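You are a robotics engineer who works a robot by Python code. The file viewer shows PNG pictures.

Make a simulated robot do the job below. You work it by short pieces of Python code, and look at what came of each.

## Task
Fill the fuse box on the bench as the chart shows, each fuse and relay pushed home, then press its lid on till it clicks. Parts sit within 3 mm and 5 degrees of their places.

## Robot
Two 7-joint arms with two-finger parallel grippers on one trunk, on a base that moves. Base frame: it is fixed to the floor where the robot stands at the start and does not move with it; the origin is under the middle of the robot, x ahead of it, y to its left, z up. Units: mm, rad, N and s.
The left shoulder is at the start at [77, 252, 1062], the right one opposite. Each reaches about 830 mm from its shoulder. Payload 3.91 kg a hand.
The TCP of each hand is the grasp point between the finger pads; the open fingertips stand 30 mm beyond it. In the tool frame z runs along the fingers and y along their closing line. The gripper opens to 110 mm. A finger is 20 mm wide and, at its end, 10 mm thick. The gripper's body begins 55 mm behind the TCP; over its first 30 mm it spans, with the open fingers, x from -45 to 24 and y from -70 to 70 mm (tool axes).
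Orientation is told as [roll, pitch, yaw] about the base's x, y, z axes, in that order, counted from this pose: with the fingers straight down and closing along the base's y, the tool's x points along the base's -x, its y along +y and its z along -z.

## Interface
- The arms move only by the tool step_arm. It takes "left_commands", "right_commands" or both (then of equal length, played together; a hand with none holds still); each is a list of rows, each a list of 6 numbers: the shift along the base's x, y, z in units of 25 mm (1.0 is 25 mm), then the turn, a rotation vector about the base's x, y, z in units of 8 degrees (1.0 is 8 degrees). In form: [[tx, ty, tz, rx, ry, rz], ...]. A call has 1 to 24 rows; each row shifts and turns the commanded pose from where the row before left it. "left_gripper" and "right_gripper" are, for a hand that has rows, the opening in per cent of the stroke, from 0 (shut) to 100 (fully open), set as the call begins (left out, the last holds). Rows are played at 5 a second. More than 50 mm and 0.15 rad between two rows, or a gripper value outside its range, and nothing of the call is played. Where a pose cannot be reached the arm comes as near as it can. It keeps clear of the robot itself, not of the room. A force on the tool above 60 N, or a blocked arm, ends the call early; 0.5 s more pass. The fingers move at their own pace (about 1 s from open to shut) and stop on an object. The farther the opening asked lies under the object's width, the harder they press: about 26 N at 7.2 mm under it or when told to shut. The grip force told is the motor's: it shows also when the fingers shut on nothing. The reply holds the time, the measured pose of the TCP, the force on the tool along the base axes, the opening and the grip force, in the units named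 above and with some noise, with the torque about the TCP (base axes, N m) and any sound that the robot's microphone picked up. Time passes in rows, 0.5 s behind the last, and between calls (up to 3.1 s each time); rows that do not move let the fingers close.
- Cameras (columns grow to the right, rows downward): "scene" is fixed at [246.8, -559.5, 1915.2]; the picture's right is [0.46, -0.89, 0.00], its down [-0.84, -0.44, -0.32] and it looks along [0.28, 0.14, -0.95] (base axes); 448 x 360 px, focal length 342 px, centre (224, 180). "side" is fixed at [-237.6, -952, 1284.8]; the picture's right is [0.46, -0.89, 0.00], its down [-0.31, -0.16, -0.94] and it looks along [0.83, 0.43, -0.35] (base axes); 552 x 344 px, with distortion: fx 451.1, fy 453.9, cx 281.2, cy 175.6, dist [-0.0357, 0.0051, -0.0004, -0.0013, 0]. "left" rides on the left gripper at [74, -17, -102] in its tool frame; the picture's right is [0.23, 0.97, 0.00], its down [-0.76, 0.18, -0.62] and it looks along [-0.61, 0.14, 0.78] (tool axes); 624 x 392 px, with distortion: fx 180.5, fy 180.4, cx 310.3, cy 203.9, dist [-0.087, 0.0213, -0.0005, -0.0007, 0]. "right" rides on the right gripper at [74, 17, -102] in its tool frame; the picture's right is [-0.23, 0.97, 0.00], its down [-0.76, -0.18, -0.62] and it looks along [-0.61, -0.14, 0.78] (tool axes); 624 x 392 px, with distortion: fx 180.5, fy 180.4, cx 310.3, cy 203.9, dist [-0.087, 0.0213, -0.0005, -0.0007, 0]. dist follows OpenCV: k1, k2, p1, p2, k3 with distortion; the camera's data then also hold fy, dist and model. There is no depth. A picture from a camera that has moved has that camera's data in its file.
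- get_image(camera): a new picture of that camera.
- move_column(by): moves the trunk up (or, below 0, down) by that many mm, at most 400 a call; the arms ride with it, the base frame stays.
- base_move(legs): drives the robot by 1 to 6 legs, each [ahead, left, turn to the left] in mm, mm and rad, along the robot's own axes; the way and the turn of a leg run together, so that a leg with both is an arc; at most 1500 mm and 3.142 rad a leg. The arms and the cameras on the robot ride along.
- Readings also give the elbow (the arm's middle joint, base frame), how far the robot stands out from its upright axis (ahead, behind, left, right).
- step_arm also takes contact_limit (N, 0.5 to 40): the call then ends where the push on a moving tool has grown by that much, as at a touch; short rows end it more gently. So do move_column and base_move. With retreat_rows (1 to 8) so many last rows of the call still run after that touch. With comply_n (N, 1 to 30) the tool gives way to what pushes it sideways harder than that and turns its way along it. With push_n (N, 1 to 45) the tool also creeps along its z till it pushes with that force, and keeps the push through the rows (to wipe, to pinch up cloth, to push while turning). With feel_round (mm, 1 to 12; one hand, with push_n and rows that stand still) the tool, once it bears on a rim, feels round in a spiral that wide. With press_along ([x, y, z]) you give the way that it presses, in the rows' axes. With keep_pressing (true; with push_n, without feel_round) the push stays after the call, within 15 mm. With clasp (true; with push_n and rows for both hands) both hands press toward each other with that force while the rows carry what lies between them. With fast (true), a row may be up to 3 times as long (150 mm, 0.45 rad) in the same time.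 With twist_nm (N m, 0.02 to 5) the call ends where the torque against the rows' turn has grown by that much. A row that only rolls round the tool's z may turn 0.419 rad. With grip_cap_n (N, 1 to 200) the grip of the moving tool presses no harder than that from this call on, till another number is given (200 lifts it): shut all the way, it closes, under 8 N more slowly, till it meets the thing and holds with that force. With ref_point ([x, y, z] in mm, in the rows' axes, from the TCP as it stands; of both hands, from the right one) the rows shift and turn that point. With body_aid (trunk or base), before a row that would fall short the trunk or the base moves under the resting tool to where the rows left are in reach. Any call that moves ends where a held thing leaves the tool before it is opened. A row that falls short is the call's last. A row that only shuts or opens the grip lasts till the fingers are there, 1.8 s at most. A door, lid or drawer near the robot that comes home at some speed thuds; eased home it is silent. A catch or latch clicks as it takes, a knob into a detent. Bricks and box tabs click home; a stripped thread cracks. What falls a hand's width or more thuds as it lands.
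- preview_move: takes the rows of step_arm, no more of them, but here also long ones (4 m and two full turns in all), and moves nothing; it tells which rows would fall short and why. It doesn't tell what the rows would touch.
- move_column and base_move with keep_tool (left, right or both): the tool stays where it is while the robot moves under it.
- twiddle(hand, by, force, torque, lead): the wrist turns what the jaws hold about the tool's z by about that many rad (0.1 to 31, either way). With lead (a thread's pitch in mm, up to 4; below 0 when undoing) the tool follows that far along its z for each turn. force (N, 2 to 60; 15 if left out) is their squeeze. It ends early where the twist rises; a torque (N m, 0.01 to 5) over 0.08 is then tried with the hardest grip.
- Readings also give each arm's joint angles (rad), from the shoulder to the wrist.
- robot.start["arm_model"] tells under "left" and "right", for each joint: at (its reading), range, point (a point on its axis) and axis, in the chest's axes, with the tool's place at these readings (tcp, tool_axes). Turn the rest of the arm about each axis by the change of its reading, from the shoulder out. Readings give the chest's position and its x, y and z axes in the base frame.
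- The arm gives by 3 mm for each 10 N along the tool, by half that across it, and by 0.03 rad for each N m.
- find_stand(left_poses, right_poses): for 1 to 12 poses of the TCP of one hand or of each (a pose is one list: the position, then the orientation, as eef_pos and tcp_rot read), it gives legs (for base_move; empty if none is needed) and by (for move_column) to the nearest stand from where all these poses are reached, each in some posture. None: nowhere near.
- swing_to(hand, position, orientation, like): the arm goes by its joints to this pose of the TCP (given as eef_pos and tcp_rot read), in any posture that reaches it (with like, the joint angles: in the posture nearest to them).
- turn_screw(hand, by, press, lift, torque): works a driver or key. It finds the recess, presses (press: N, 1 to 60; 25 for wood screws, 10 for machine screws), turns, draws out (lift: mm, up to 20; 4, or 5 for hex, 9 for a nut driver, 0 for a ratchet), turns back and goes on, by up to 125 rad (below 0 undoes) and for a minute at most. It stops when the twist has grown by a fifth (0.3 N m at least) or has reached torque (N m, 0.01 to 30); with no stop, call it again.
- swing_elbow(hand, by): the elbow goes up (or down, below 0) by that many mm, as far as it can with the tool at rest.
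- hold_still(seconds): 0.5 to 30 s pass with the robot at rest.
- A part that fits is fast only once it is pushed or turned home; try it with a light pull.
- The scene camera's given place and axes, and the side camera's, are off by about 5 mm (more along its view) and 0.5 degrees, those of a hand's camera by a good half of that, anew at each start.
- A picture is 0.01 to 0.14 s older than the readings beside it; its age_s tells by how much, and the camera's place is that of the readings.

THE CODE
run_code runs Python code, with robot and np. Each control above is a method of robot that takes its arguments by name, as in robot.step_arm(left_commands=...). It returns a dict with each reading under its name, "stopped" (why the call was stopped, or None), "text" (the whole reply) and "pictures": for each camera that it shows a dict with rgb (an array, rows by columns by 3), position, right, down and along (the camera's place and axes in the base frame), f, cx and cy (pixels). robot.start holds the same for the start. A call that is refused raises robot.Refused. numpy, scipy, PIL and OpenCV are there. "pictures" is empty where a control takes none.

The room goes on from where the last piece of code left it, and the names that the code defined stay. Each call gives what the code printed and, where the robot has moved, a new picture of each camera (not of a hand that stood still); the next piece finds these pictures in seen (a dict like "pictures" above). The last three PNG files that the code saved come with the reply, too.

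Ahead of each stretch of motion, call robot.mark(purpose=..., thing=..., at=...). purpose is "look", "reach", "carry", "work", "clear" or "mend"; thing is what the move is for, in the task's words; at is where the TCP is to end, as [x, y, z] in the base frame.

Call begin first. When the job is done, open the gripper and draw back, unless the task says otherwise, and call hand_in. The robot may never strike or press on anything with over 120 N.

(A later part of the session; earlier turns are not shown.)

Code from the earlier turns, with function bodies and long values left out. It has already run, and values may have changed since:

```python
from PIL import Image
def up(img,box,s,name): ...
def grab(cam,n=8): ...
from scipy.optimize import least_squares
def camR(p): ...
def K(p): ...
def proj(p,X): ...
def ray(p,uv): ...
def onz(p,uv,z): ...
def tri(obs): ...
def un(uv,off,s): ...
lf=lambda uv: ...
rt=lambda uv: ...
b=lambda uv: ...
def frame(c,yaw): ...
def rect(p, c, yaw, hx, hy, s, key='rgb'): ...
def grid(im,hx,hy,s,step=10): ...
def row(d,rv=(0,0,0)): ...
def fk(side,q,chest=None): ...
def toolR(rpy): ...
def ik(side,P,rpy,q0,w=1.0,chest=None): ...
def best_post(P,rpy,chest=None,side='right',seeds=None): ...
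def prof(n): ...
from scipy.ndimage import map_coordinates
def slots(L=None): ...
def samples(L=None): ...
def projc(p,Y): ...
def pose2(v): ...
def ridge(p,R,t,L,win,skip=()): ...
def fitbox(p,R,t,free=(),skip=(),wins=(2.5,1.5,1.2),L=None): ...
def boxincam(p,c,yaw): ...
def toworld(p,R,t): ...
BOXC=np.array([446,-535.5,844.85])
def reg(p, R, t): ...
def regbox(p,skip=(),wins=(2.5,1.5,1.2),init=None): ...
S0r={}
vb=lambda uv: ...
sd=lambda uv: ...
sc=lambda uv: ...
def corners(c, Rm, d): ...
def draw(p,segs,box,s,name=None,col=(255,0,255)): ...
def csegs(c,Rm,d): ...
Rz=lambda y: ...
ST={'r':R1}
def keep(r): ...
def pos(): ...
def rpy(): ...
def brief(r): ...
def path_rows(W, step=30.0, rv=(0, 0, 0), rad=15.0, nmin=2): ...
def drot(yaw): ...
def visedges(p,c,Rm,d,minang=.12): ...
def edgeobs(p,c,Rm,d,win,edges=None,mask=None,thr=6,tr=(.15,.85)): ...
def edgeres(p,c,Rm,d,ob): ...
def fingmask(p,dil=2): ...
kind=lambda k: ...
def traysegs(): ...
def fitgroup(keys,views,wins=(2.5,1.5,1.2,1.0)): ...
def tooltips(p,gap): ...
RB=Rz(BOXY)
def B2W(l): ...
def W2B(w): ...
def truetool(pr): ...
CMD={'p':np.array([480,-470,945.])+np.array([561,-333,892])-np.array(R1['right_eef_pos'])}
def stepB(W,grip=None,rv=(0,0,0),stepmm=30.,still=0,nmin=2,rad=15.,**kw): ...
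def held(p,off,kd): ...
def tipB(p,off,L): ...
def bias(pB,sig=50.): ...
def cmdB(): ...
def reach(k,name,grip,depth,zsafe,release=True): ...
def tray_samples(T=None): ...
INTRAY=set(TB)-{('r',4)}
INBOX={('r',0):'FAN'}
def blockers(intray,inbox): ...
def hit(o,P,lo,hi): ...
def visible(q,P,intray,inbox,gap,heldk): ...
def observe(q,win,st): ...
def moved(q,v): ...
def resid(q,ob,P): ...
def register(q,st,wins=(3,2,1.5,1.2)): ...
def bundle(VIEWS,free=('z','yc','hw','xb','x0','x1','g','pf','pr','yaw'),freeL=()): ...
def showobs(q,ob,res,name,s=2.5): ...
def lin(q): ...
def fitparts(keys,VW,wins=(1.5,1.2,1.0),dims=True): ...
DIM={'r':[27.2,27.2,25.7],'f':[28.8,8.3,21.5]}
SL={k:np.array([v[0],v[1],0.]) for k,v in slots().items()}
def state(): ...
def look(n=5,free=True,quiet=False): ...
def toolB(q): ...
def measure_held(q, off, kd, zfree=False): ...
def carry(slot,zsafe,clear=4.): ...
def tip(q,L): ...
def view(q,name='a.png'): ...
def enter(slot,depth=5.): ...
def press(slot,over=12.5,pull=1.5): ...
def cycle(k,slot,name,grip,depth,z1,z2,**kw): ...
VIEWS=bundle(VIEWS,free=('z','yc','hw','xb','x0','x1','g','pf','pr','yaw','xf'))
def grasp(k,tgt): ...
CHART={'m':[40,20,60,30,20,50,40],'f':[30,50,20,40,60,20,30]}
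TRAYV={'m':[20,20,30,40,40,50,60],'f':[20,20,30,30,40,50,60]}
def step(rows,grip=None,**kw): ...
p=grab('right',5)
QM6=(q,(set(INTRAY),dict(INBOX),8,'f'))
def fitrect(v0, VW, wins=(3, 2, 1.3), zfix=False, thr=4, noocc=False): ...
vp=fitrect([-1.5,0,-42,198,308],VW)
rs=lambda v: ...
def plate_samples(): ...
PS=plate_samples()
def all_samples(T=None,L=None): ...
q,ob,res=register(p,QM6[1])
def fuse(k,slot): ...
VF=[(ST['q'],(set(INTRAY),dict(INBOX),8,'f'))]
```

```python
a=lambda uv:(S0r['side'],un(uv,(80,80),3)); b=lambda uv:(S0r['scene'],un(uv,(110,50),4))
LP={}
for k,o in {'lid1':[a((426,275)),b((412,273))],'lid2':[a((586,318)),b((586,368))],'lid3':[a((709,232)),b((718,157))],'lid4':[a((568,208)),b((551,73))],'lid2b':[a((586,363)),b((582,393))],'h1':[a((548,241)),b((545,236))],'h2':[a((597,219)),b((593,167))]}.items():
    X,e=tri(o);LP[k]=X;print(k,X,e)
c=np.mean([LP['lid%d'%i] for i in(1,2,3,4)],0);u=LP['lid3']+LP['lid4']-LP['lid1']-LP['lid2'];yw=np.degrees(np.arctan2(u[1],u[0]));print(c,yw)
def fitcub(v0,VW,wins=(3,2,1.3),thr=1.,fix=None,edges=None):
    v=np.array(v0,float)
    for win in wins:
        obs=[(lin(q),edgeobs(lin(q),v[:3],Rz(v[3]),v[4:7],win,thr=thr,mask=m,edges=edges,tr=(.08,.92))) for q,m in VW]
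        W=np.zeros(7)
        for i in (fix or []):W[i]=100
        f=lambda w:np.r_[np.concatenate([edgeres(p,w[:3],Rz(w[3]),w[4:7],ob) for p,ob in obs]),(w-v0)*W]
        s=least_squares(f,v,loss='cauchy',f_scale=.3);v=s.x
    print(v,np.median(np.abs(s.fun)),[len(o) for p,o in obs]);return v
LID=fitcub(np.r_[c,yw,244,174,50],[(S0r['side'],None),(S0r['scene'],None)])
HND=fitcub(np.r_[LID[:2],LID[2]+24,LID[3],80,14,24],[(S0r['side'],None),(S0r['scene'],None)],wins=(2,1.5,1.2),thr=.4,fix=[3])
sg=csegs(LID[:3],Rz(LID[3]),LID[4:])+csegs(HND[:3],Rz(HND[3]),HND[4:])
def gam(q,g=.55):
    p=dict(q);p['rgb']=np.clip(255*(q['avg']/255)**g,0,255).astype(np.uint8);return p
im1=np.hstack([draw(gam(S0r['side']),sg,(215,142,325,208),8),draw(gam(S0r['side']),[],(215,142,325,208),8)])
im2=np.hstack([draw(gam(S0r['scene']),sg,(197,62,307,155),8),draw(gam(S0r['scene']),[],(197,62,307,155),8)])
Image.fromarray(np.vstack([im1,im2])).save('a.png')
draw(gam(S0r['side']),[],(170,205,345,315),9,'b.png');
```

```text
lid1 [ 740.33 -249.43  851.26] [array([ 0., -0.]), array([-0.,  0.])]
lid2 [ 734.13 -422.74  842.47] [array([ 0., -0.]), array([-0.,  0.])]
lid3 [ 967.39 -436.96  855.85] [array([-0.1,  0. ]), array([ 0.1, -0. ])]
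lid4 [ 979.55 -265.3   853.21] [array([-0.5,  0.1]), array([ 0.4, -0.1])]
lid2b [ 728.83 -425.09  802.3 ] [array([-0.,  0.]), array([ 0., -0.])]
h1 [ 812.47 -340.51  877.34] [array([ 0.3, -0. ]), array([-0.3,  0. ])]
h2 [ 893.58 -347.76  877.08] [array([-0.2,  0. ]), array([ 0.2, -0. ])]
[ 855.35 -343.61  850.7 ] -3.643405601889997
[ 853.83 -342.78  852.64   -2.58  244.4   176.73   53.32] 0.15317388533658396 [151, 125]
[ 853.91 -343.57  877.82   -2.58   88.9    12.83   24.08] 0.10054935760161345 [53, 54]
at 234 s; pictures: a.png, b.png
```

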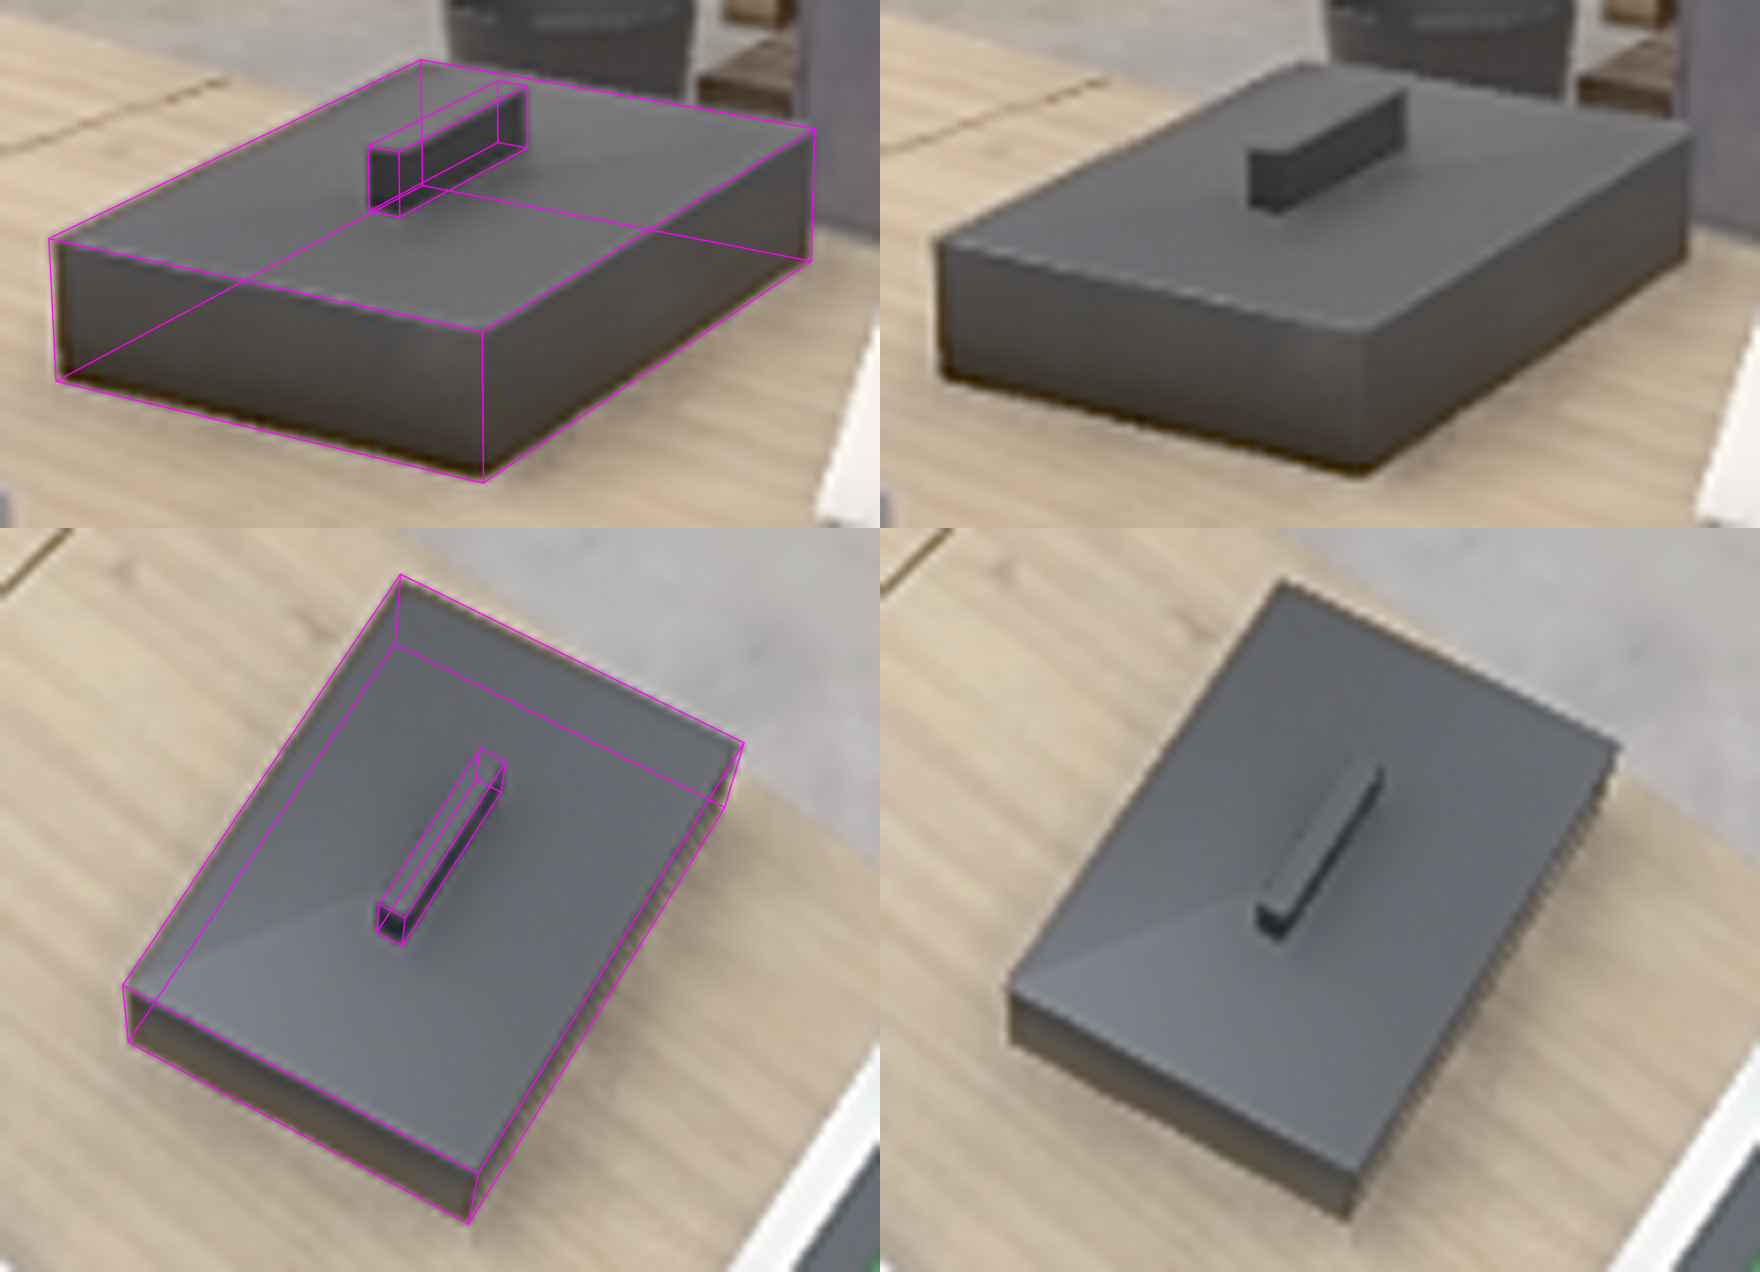

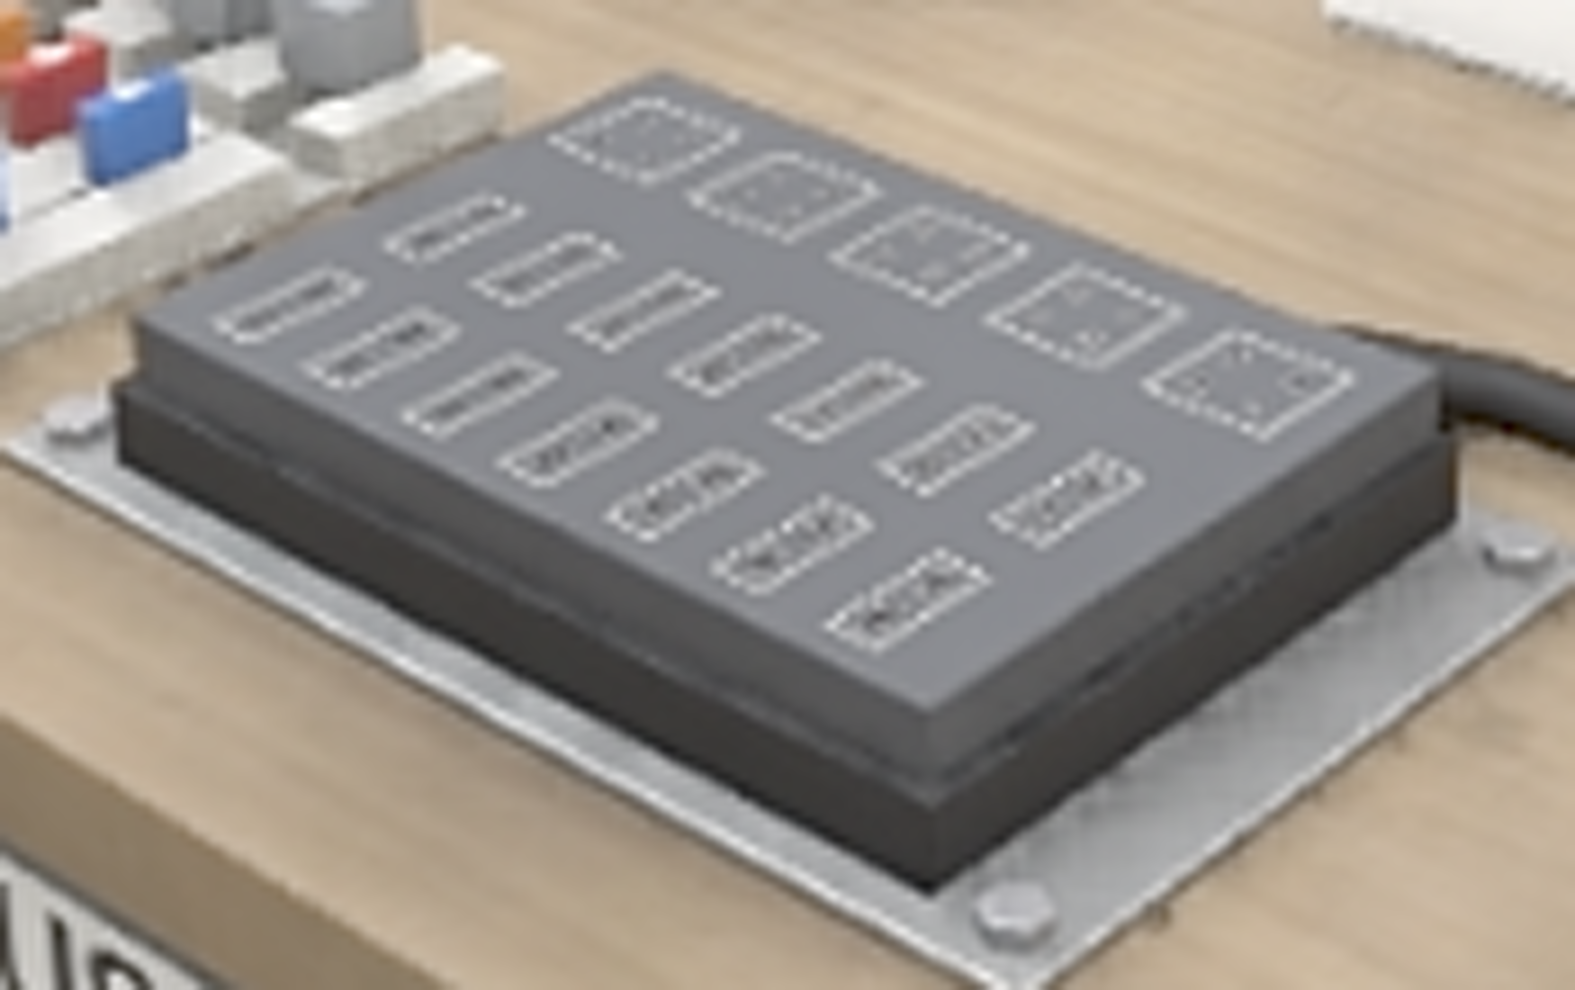

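```python
P0=S0r['right']
up(P0['rgb'],(60,0,560,130),3,'a.png')
sc_=grab('scene',3);up(sc_['rgb'],(0,150,260,360),5,'b.png')
print('edge',[np.round(W2B(onz(P0,u,800.5)[0])) for u in [(72,113),(300,103),(513,108)]],[np.round(onz(P0,u,800.5)[0]) for u in [(72,113),(300,103),(513,108)]])
print('feet',onz(P0,[(222,90),(383,88)],0))
for z in (0,150,300):print(z,'base parts',onz(P0,[(358,20),(410,15)],z),onz(S0r['scene'],[(140,285),(100,258),(125,310)],z))
rr=ST['r'];CHn=(np.array(rr['chest position']),np.array(rr['chest axes']).T)
def chest_at(dx,dy,th):
    R=Rz(th);return R@CHn[0]+[dx,dy,0],R@CHn[1]
q0=np.array([2.1,1.0,-1.6,1.4,1.6,-1.5,.5])
tg=[((853.8,-343.2,884),-2.6),((853.8,-343.2,975),-2.6),((446,-535.5,975),77.4),((446,-535.5,890),77.4)]
for st_ in [(75,-75,30),(60,0,25),(90,0,20),(100,40,20),(120,60,15),(50,20,30),(150,100,10),(170,120,0)]:
    print(st_,'gap of centre to the edge %.0f'%(-135-W2B([st_[0],st_[1],0])[0]))
    for P,yw in tg:
        o=best_post(np.array(P),[0,0,np.radians(yw)],chest=chest_at(*st_),seeds=[q0])[0];print('    ',*[np.round(x,2) for x in o])
```

```text
edge [array([-158., -538.,  -44.]), array([-162.,   26.,  -44.]), array([-161.,  541.,  -44.])] [array([  174., -1025.,   800.]), array([ 293., -474.,  800.]), array([407.,  27., 800.])]
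feet [[ 212.19 -989.63    0.  ]
 [ 427.54  -30.3     0.  ]]
0 base parts [[  85.16 -151.86    0.  ]
 [ 122.15  109.64    0.  ]] [[  62.69 -132.63    0.  ]
 [  78.35  139.42    0.  ]
 [ -81.12 -130.84    0.  ]]
150 base parts [[ 102.64 -185.55  150.  ]
 [ 135.21   44.76  150.  ]] [[  77.91 -166.86  150.  ]
 [  92.34   83.91  150.  ]
 [ -54.65 -165.2   150.  ]]
300 base parts [[ 120.12 -219.24  300.  ]
 [ 148.28  -20.13  300.  ]] [[  93.12 -201.08  300.  ]
 [ 106.33   28.4   300.  ]
 [ -28.19 -199.57  300.  ]]
(75, -75, 30) gap of centre to the edge 328
     0.0 0.49 6 [ 2.29  1.13 -1.83  0.98  1.69 -1.52  0.41] [ 556.04 -423.48 1086.21]
     0.0 0.32 6 [ 2.52  1.08 -1.92  0.91  1.71 -1.68  0.38] [ 555.87 -413.93 1126.31]
     0.05 0.03 2 [ 2.12  2.53 -1.23  2.2   1.78 -1.83 -1.14] [ 151.34 -569.49 1079.7 ]
     0.82 0.0 2 [ 2.42  2.57 -1.54  2.25  1.49 -1.87 -1.16] [ 152.53 -561.    990.97]
(60, 0, 25) gap of centre to the edge 359
     0.01 0.46 4 [ 2.23  0.9  -1.85  0.5   1.78 -1.53  0.07] [ 546.05 -320.73 1080.94]
     0.23 0.23 4 [ 2.39  0.78 -1.96  0.27  1.82 -1.69 -0.05] [ 553.6  -285.42 1120.59]
     0.01 0.17 2 [ 1.93  2.4  -1.24  1.95  1.78 -1.69 -1.33] [ 141.23 -513.21 1121.43]
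     0.02 0.17 2 [ 1.97  2.4  -1.51  1.99  1.66 -1.49 -1.32] [ 138.88 -515.14 1103.14]
(90, 0, 20) gap of centre to the edge 329
     0.0 0.5 6 [ 2.26  0.9  -1.86  0.72  1.76 -1.51  0.2 ] [ 546.   -361.59 1087.42]
     0.01 0.36 6 [ 2.45  0.83 -1.98  0.62  1.83 -1.65  0.15] [ 546.88 -345.9  1132.5 ]
     0.01 0.21 2 [ 1.89  2.36 -1.21  2.02  1.81 -1.67 -1.3 ] [ 139.79 -522.06 1128.47]
     0.01 0.21 2 [ 1.95  2.35 -1.49  2.07  1.66 -1.48 -1.29] [ 138.65 -525.26 1106.56]
(100, 40, 20) gap of centre to the edge 328
     0.0 0.49 6 [ 2.26  0.97 -1.85  0.72  1.75 -1.51  0.13] [ 545.41 -341.19 1086.28]
     0.01 0.35 6 [ 2.47  0.9  -1.97  0.62  1.8  -1.66  0.08] [ 547.57 -325.81 1130.59]
     0.01 0.19 2 [ 1.89  2.38 -1.24  1.9   1.79 -1.67 -1.44] [ 144.6  -480.4  1127.52]
     0.01 0.19 2 [ 1.95  2.37 -1.5   1.95  1.67 -1.47 -1.43] [ 143.1  -483.09 1107.94]
(120, 60, 15) gap of centre to the edge 313
     0.0 0.5 6 [ 2.26  0.88 -1.86  0.71  1.77 -1.51  0.12] [ 545.55 -335.36 1087.3 ]
     0.01 0.36 6 [ 2.45  0.82 -1.98  0.61  1.83 -1.65  0.06] [ 547.81 -319.28 1132.42]
     0.01 0.26 2 [ 1.8   2.31 -1.2   1.88  1.82 -1.62 -1.47] [ 145.2  -469.81 1142.79]
     0.01 0.28 2 [ 1.88  2.29 -1.47  1.93  1.69 -1.44 -1.45] [ 145.62 -475.18 1117.62]
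(50, 20, 30) gap of centre to the edge 373
     0.02 0.4 4 [ 2.23  1.02 -1.84  0.43  1.76 -1.54 -0.02] [ 549.28 -292.96 1078.  ]
     2.29 0.17 4 [ 2.34  0.9  -1.52  0.2   1.38 -1.74 -0.14] [ 558.33 -257.55 1117.07]
     0.02 0.09 2 [ 2.01  2.47 -1.28  1.83  1.72 -1.75 -1.44] [ 148.37 -479.72 1105.16]
     0.03 0.07 2 [ 2.01  2.49 -1.53  1.88  1.65 -1.51 -1.44] [ 143.03 -479.01 1096.78]
(150, 100, 10) gap of centre to the edge 293
     0.0 0.5 6 [ 2.25  0.85 -1.86  0.71  1.77 -1.51  0.07] [ 546.27 -321.04 1087.98]
     0.01 0.36 6 [ 2.44  0.78 -1.98  0.61  1.84 -1.65  0.01] [ 549.13 -305.14 1133.49]
     0.0 0.31 2 [ 1.7   2.25 -1.16  1.79  1.84 -1.57 -1.58] [ 153.62 -436.87 1156.04]
     0.0 0.35 2 [ 1.8   2.22 -1.43  1.84  1.73 -1.4  -1.56] [ 154.79 -444.49 1126.92]
(170, 120, 0) gap of centre to the edge 278
     0.48 0.2 4 [ 2.17  0.44 -1.82  0.24  1.8  -1.55 -0.17] [ 559.1 -249.6 1072.2]
     6.63 0.16 4 [ 2.26  0.42 -1.21  0.19  1.18 -1.75 -0.19] [ 557.92 -241.7  1116.94]
     0.0 0.47 2 [ 1.35  2.09 -0.9   1.74  1.92 -1.48 -1.6 ] [ 155.29 -433.18 1182.61]
     0.0 0.55 2 [ 1.49  2.01 -1.17  1.78  1.79 -1.33 -1.56] [ 158.05 -445.75 1145.71]
at 234 s; pictures: a.png, b.png
```

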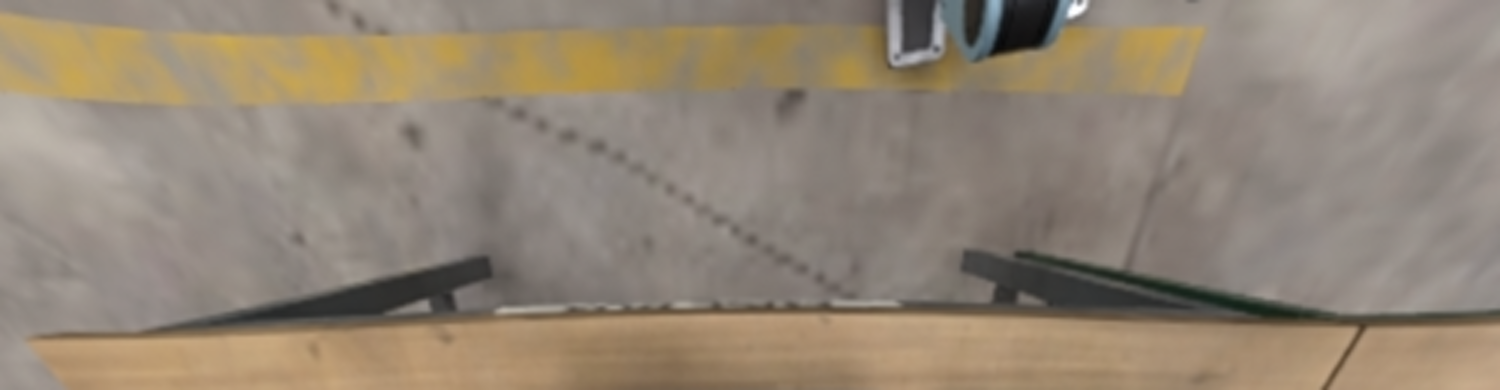

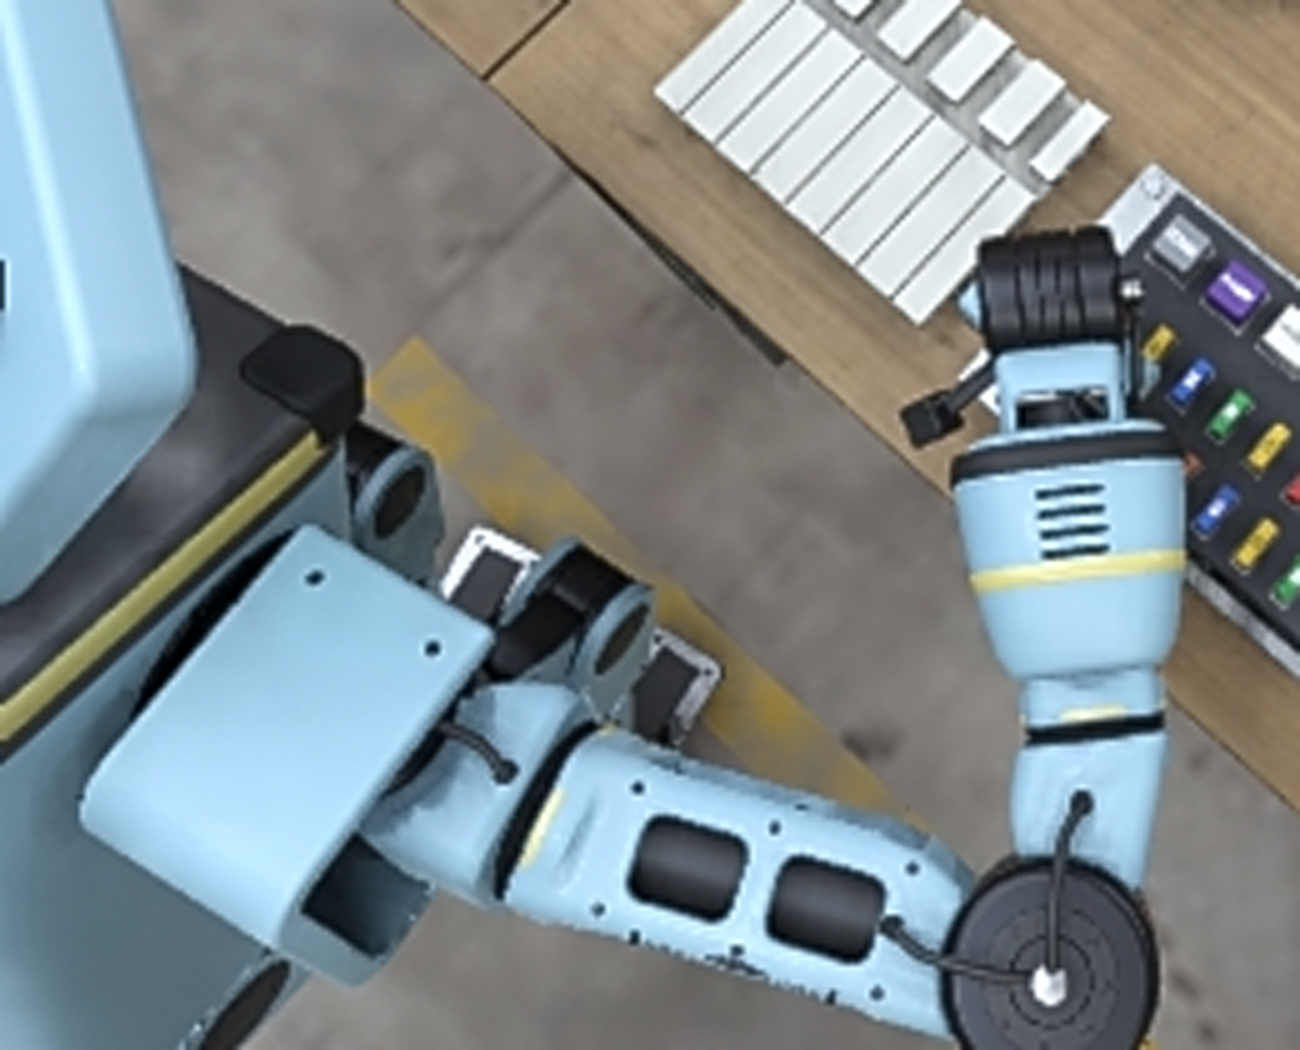

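```python
VA=VIEWS+[QM6]+VF
def edgepts(q,st,a,b,win,n=25,thr=1.5,g=1.0,sign=0):
    # measured edge points of the box-frame segment a-b, as offsets in px and rays
    a=np.array(a,float);b=np.array(b,float);Pm=a+(b-a)*np.linspace(.06,.94,n)[:,None];ok=visible(q,Pm,*st) if st else np.ones(n,bool)
    Pw=Pm[ok]@RB.T+BOXC
    if len(Pw)==0:return np.zeros((0,2))
    uv=proj(q,Pw);tt=proj(q,Pw+RB@(b-a)*.002)-uv;tt/=np.linalg.norm(tt,axis=1,keepdims=True);nn=np.c_[-tt[:,1],tt[:,0]]
    s=np.arange(-win-1.5,win+1.51,.25);img=255*(q['avg'].mean(2)/255)**g;pr=0
    for o in(-1.5,-.5,.5,1.5):
        Q=uv[:,None]+nn[:,None]*s[None,:,None]+tt[:,None]*o;pr=pr+map_coordinates(img,[Q[...,1],Q[...,0]],order=1,mode='nearest')/4
    G=np.abs(np.gradient(pr,axis=1))*4;out=[]
    for i in range(len(uv)):
        j=6+np.argmax(G[i,6:-6]);seg=G[i,j-6:j+7]
        if seg[6]<thr or seg.max()>seg[6]*1.001:continue
        w=np.clip(seg-.4*seg[6],0,None);out.append(uv[i]+nn[i]*(w@s[j-6:j+7]/w.sum()))
    return np.array(out).reshape(-1,2)
for nm,a_,b_,ax in [('front',(-83,-118,0),(-83,118,0),0),('back',(83.5,-118,0),(83.5,118,0),0),('left',(-83,118,0),(83,118,0),1),('right',(-83,-118,0),(83,-118,0),1)]:
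    o=[]
    for q,st in VA:
        uv=edgepts(q,st,a_,b_,1.8,g=1.5)
        if len(uv)>5:
            X=(onz(q,uv,BOXC[2])-BOXC)@RB;o.append((round(np.median(X[:,ax]),1),int(W2B(q['position'])[ax])))
    print(nm,[(float(a),b) for a,b in o])
for st_ in [(170,0,0),(185,0,0),(165,20,5),(150,0,8),(175,40,3)]:
    print(st_,'gap of centre to the edge %.0f'%(-161-W2B([st_[0],st_[1],0])[0]))
    for P,yw in tg:
        o=best_post(np.array(P),[0,0,np.radians(yw)],chest=chest_at(*st_),seeds=[q0])[0];print('    ',*[np.round(x,2) for x in o])
```

```text
front [(-83.7, -54), (-83.2, -21), (-83.4, -83), (-84.5, -133), (-84.5, -133), (-84.5, -133), (-84.5, -133), (-84.4, -132), (-84.5, -133), (-84.5, -133)]
back [(83.7, -54), (83.7, -7), (83.3, -4), (83.6, -21), (83.3, -23), (83.2, -5)]
left [(119.2, 109), (119.0, 108), (118.6, -76), (118.6, -45), (118.7, -14), (118.9, 16), (119.1, 47), (119.2, 78)]
right [(-118.5, 88), (-117.8, 238), (-118.3, 109), (-118.2, 108), (-119.4, -76), (-119.2, -45), (-118.9, -14)]
(170, 0, 0) gap of centre to the edge 225
     0.0 0.53 6 [ 2.25  0.51 -1.87  0.78  1.81 -1.48  0.29] [ 549.44 -390.19 1094.31]
     0.0 0.4 6 [ 2.42  0.46 -1.96  0.69  1.93 -1.61  0.24] [ 547.53 -374.76 1143.37]
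     0.0 0.37 4 [ 1.47  2.11 -0.85  2.14  1.91 -1.5  -1.21] [ 137.85 -549.97 1175.74]
     0.01 0.32 4 [ 1.58  2.04 -1.17  2.19  1.71 -1.36 -1.16] [ 144.78 -562.73 1141.68]
(185, 0, 0) gap of centre to the edge 211
     0.0 0.54 6 [ 2.27  0.58 -1.86  0.92  1.79 -1.47  0.36] [ 553.7  -411.14 1098.09]
     0.0 0.41 6 [ 2.44  0.53 -1.94  0.85  1.91 -1.59  0.32] [ 550.59 -398.37 1148.19]
     0.01 0.34 4 [ 1.55  2.14 -0.91  2.17  1.91 -1.52 -1.23] [ 137.54 -546.04 1169.98]
     0.01 0.29 4 [ 1.66  2.08 -1.24  2.22  1.7  -1.37 -1.18] [ 143.49 -558.02 1137.09]
(165, 20, 5) gap of centre to the edge 235
     0.0 0.53 6 [ 2.27  0.7  -1.86  0.9   1.78 -1.48  0.31] [ 550.07 -393.69 1095.38]
     0.0 0.4 6 [ 2.45  0.65 -1.95  0.82  1.88 -1.61  0.26] [ 548.2  -380.99 1143.99]
     0.0 0.36 2 [ 1.66  2.2  -1.04  2.09  1.88 -1.56 -1.3 ] [ 137.69 -521.26 1159.56]
     0.01 0.37 4 [ 1.77  2.16 -1.35  2.14  1.69 -1.4  -1.27] [ 141.18 -530.73 1128.42]
(150, 0, 8) gap of centre to the edge 245
     0.0 0.52 6 [ 2.27  0.73 -1.86  0.9   1.77 -1.48  0.33] [ 551.5  -401.8  1094.97]
     0.0 0.39 6 [ 2.45  0.68 -1.95  0.83  1.87 -1.61  0.29] [ 549.4  -389.35 1143.25]
     0.01 0.33 2 [ 1.72  2.23 -1.07  2.13  1.87 -1.58 -1.25] [ 137.58 -538.74 1152.86]
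     0.01 0.33 4 [ 1.82  2.2  -1.38  2.18  1.68 -1.42 -1.22] [ 140.6  -546.94 1123.37]
(175, 40, 3) gap of centre to the edge 229
     0.0 0.53 6 [ 2.27  0.68 -1.86  0.88  1.78 -1.48  0.27] [ 548.36 -382.15 1095.1 ]
     0.0 0.4 6 [ 2.44  0.63 -1.96  0.8   1.89 -1.61  0.22] [ 546.97 -369.04 1143.76]
     0.0 0.38 2 [ 1.61  2.18 -1.02  2.04  1.88 -1.54 -1.36] [ 139.04 -502.91 1164.48]
     0.0 0.42 4 [ 1.73  2.13 -1.32  2.09  1.71 -1.39 -1.33] [ 142.57 -513.22 1132.12]
at 234 s; pictures: none, as the robot has not moved
```

```python
h=118-cmdB()[2]
robot.mark(purpose='clear',thing='30 A fuse',at=list(np.round(B2W(cmdB()+[0,0,h]),1)))
step([[0]*6],grip=16)
step([row([0,0,h*f]) for f in(.12,.26,.3,.22,.1)]);CMD['p']=CMD['p']+[0,0,h]
QC=look(8)
sg=[]
for k in INBOX:sg+=csegs(B2W(SL[k]+[0,0,DIM[kind(k)][2]]),RB,DIM[kind(k)])[:4]
im=draw(QC,sg,(130,60,380,240),6);Image.fromarray(im[::-1,::-1].copy()).save('a.png')
sv=grab('side',6);SVc=dict(S0r['side']);SVc.update(rgb=sv['rgb'],avg=sv['avg']);draw(SVc,sg,(170,195,345,315),8,'b.png');
```

```text
t 234.9 p [409.3, -432.0, 881.4] [0.002, 0.0, -0.223] F [0.1, 0.4, 0.2] T [0.01, 0.01, -0.03] gap 15.8 0.1 stop None []
t 236.3 p [408.5, -431.2, 963.1] [0.002, 0.0, -0.223] F [0.5, -0.9, 0.6] T [-0.02, -0.01, 0.0] gap 15.8 0.0 stop None []
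   look n 1129 med 0.07 true [-60.17  92.75 119.11] [ 0.25 -0.04 -0.04] | true-cmd [-1.15 -0.19  1.11] true-read [-0.78 -0.83  0.86]
at 236 s; pictures: scene, right, side, a.png, b.png
```

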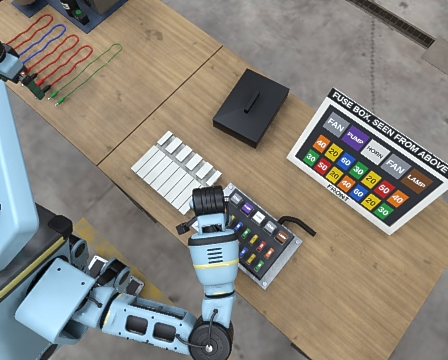

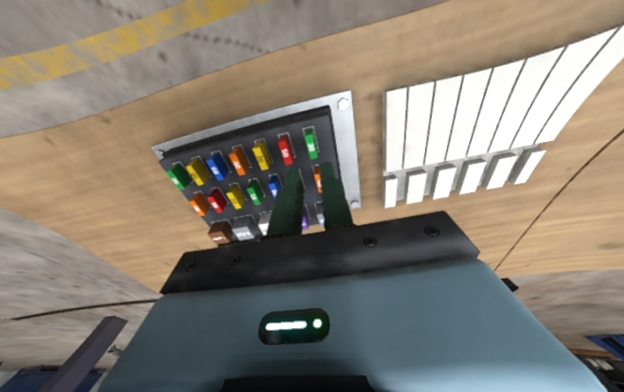

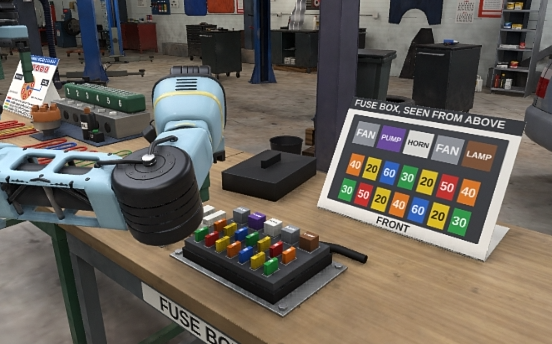

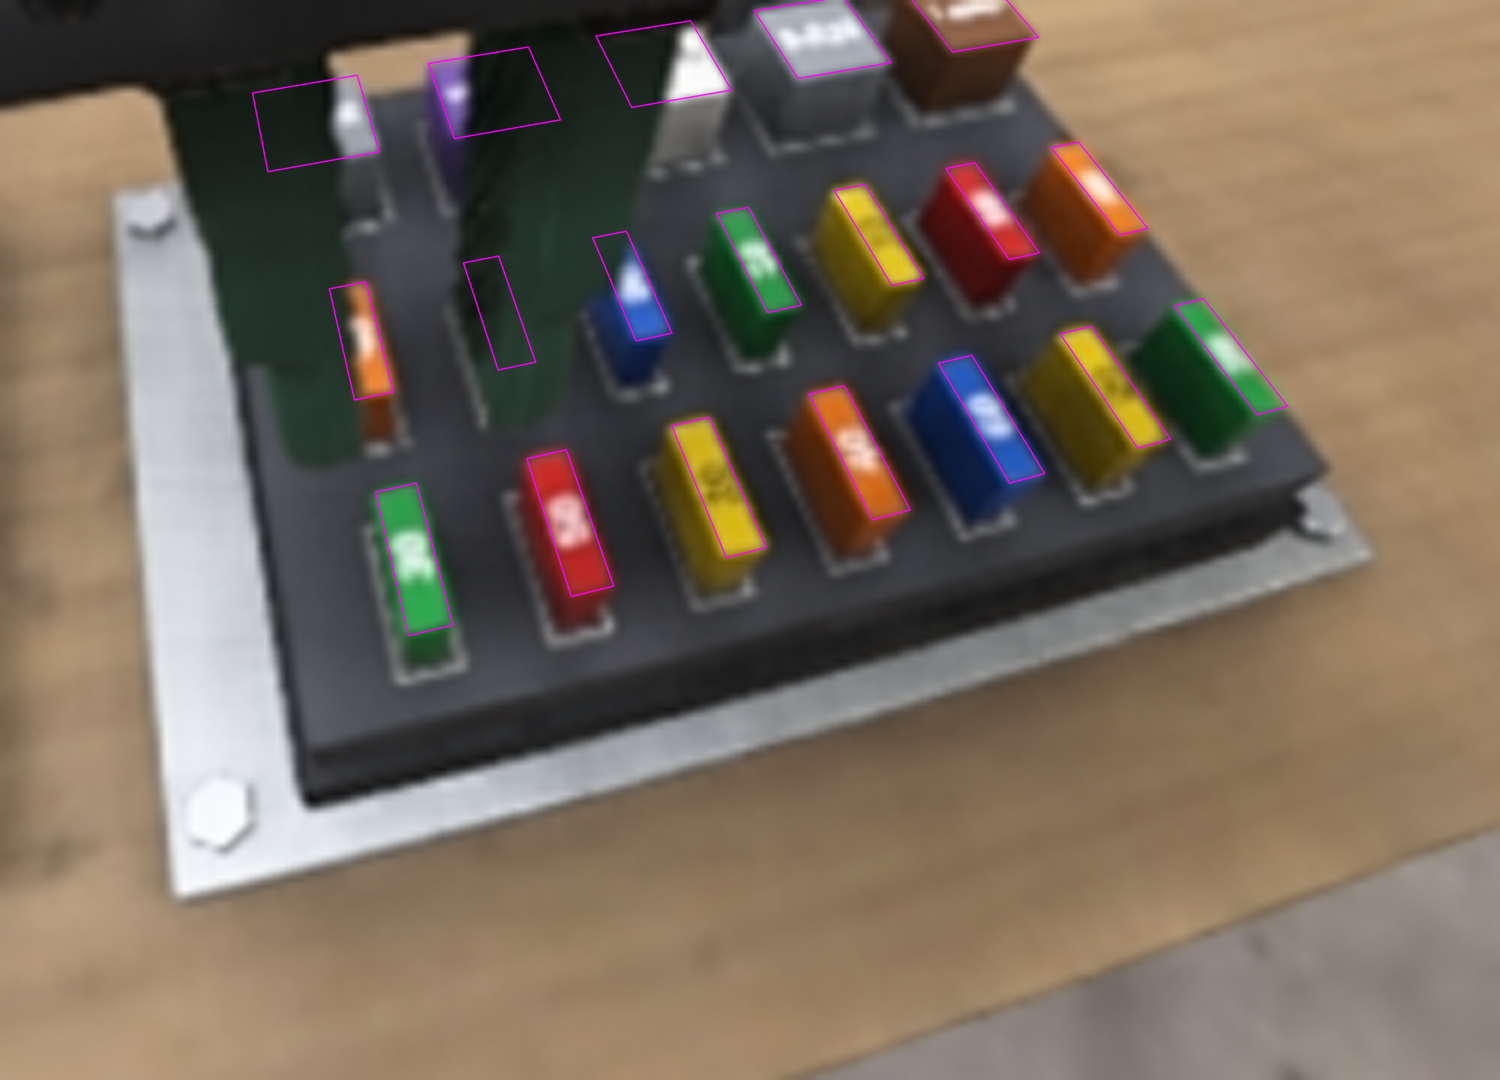

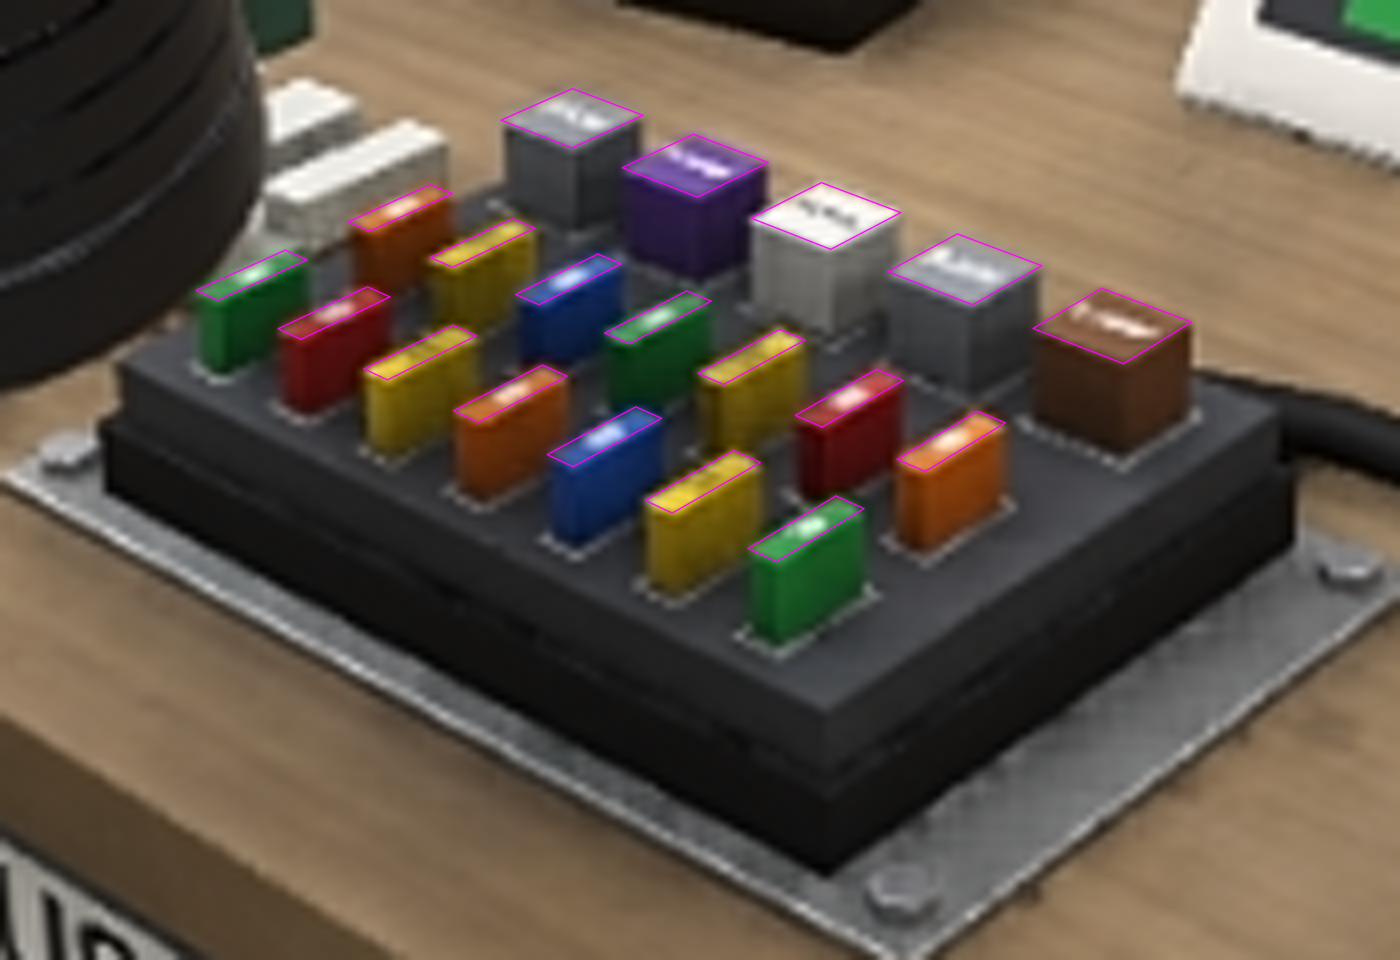

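```python
robot.mark(purpose='reach',thing='lid',at=[853.8,-343.2,885])
r=keep(robot.base_move(legs=[[170,20,0.05]]));print(r['text'])
pL=grab('right',8)
INTRAY=set()
q,ob,res=register(pL,state(),wins=(6,4,2.5,1.5,1.2));print(len(ob),np.median(np.abs(res)),truetool(q)[:2],W2B(pos()),truetool(pL)[:2])
QL1=q;showobs(q,ob,res,'a.png')
sg=csegs(LID[:3],Rz(LID[3]),LID[4:])+csegs(HND[:3],Rz(HND[3]),HND[4:])
draw(gam(q),sg,(230,130,480,260),6,'b.png');
```

```text
clock: 242.3
left_eef_pos: [569.5, 207.3, 1143.1]
left_tcp_rot: [-0.001, 0.0, 0.037]
left_force: [0.0, -0.7, -0.8]
left_ft_torque: [0.01, 0.03, 0.0]
left_finger_gap: 109.9
left_gripper_force: 0.0
left_joint angles: [2.602, 0.623, -1.382, 1.676, 2.035, -1.969, 1.185]
left_elbow: [433.3, 450.5, 1198.0]
right_eef_pos: [541.0, -400.1, 963.3]
right_tcp_rot: [0.003, -0.001, -0.185]
right_force: [-0.2, 0.0, 0.9]
right_ft_torque: [-0.02, 0.04, 0.02]
right_finger_gap: 15.8
right_gripper_force: 0.0
right_joint angles: [1.963, 1.433, -1.112, 2.04, 1.686, -1.841, 0.838]
right_elbow: [286.2, -557.1, 1066.0]
trunk travel left (down, up): [-329.0, 185.0]
robot x, y, heading: [118.5, 14.8, 0.034]
stands out: [508.0, 311.0, 494.0, 647.0]
chest position: [176.6, 18.5, 1076.4]
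chest axes: [[0.8474, 0.03, -0.5301], [-0.0354, 0.9994, 0.0], [0.5298, 0.0188, 0.8479]]
stops so far: 1
stopped in leg 1: the robot was blocked (the scanner: something stands in the base's way); the commanded pose is now the measured one
887 0.09429907935139875 (array([ 61.42, 151.67, 119.54]), array([ 0.15, -0.03,  1.89])) [ 63.1  152.9  118.45] (array([ 63.94, 152.44, 119.29]), array([ 0.04, -0.04,  1.98]))
at 242 s; pictures: scene, right, left, side, a.png, b.png
```

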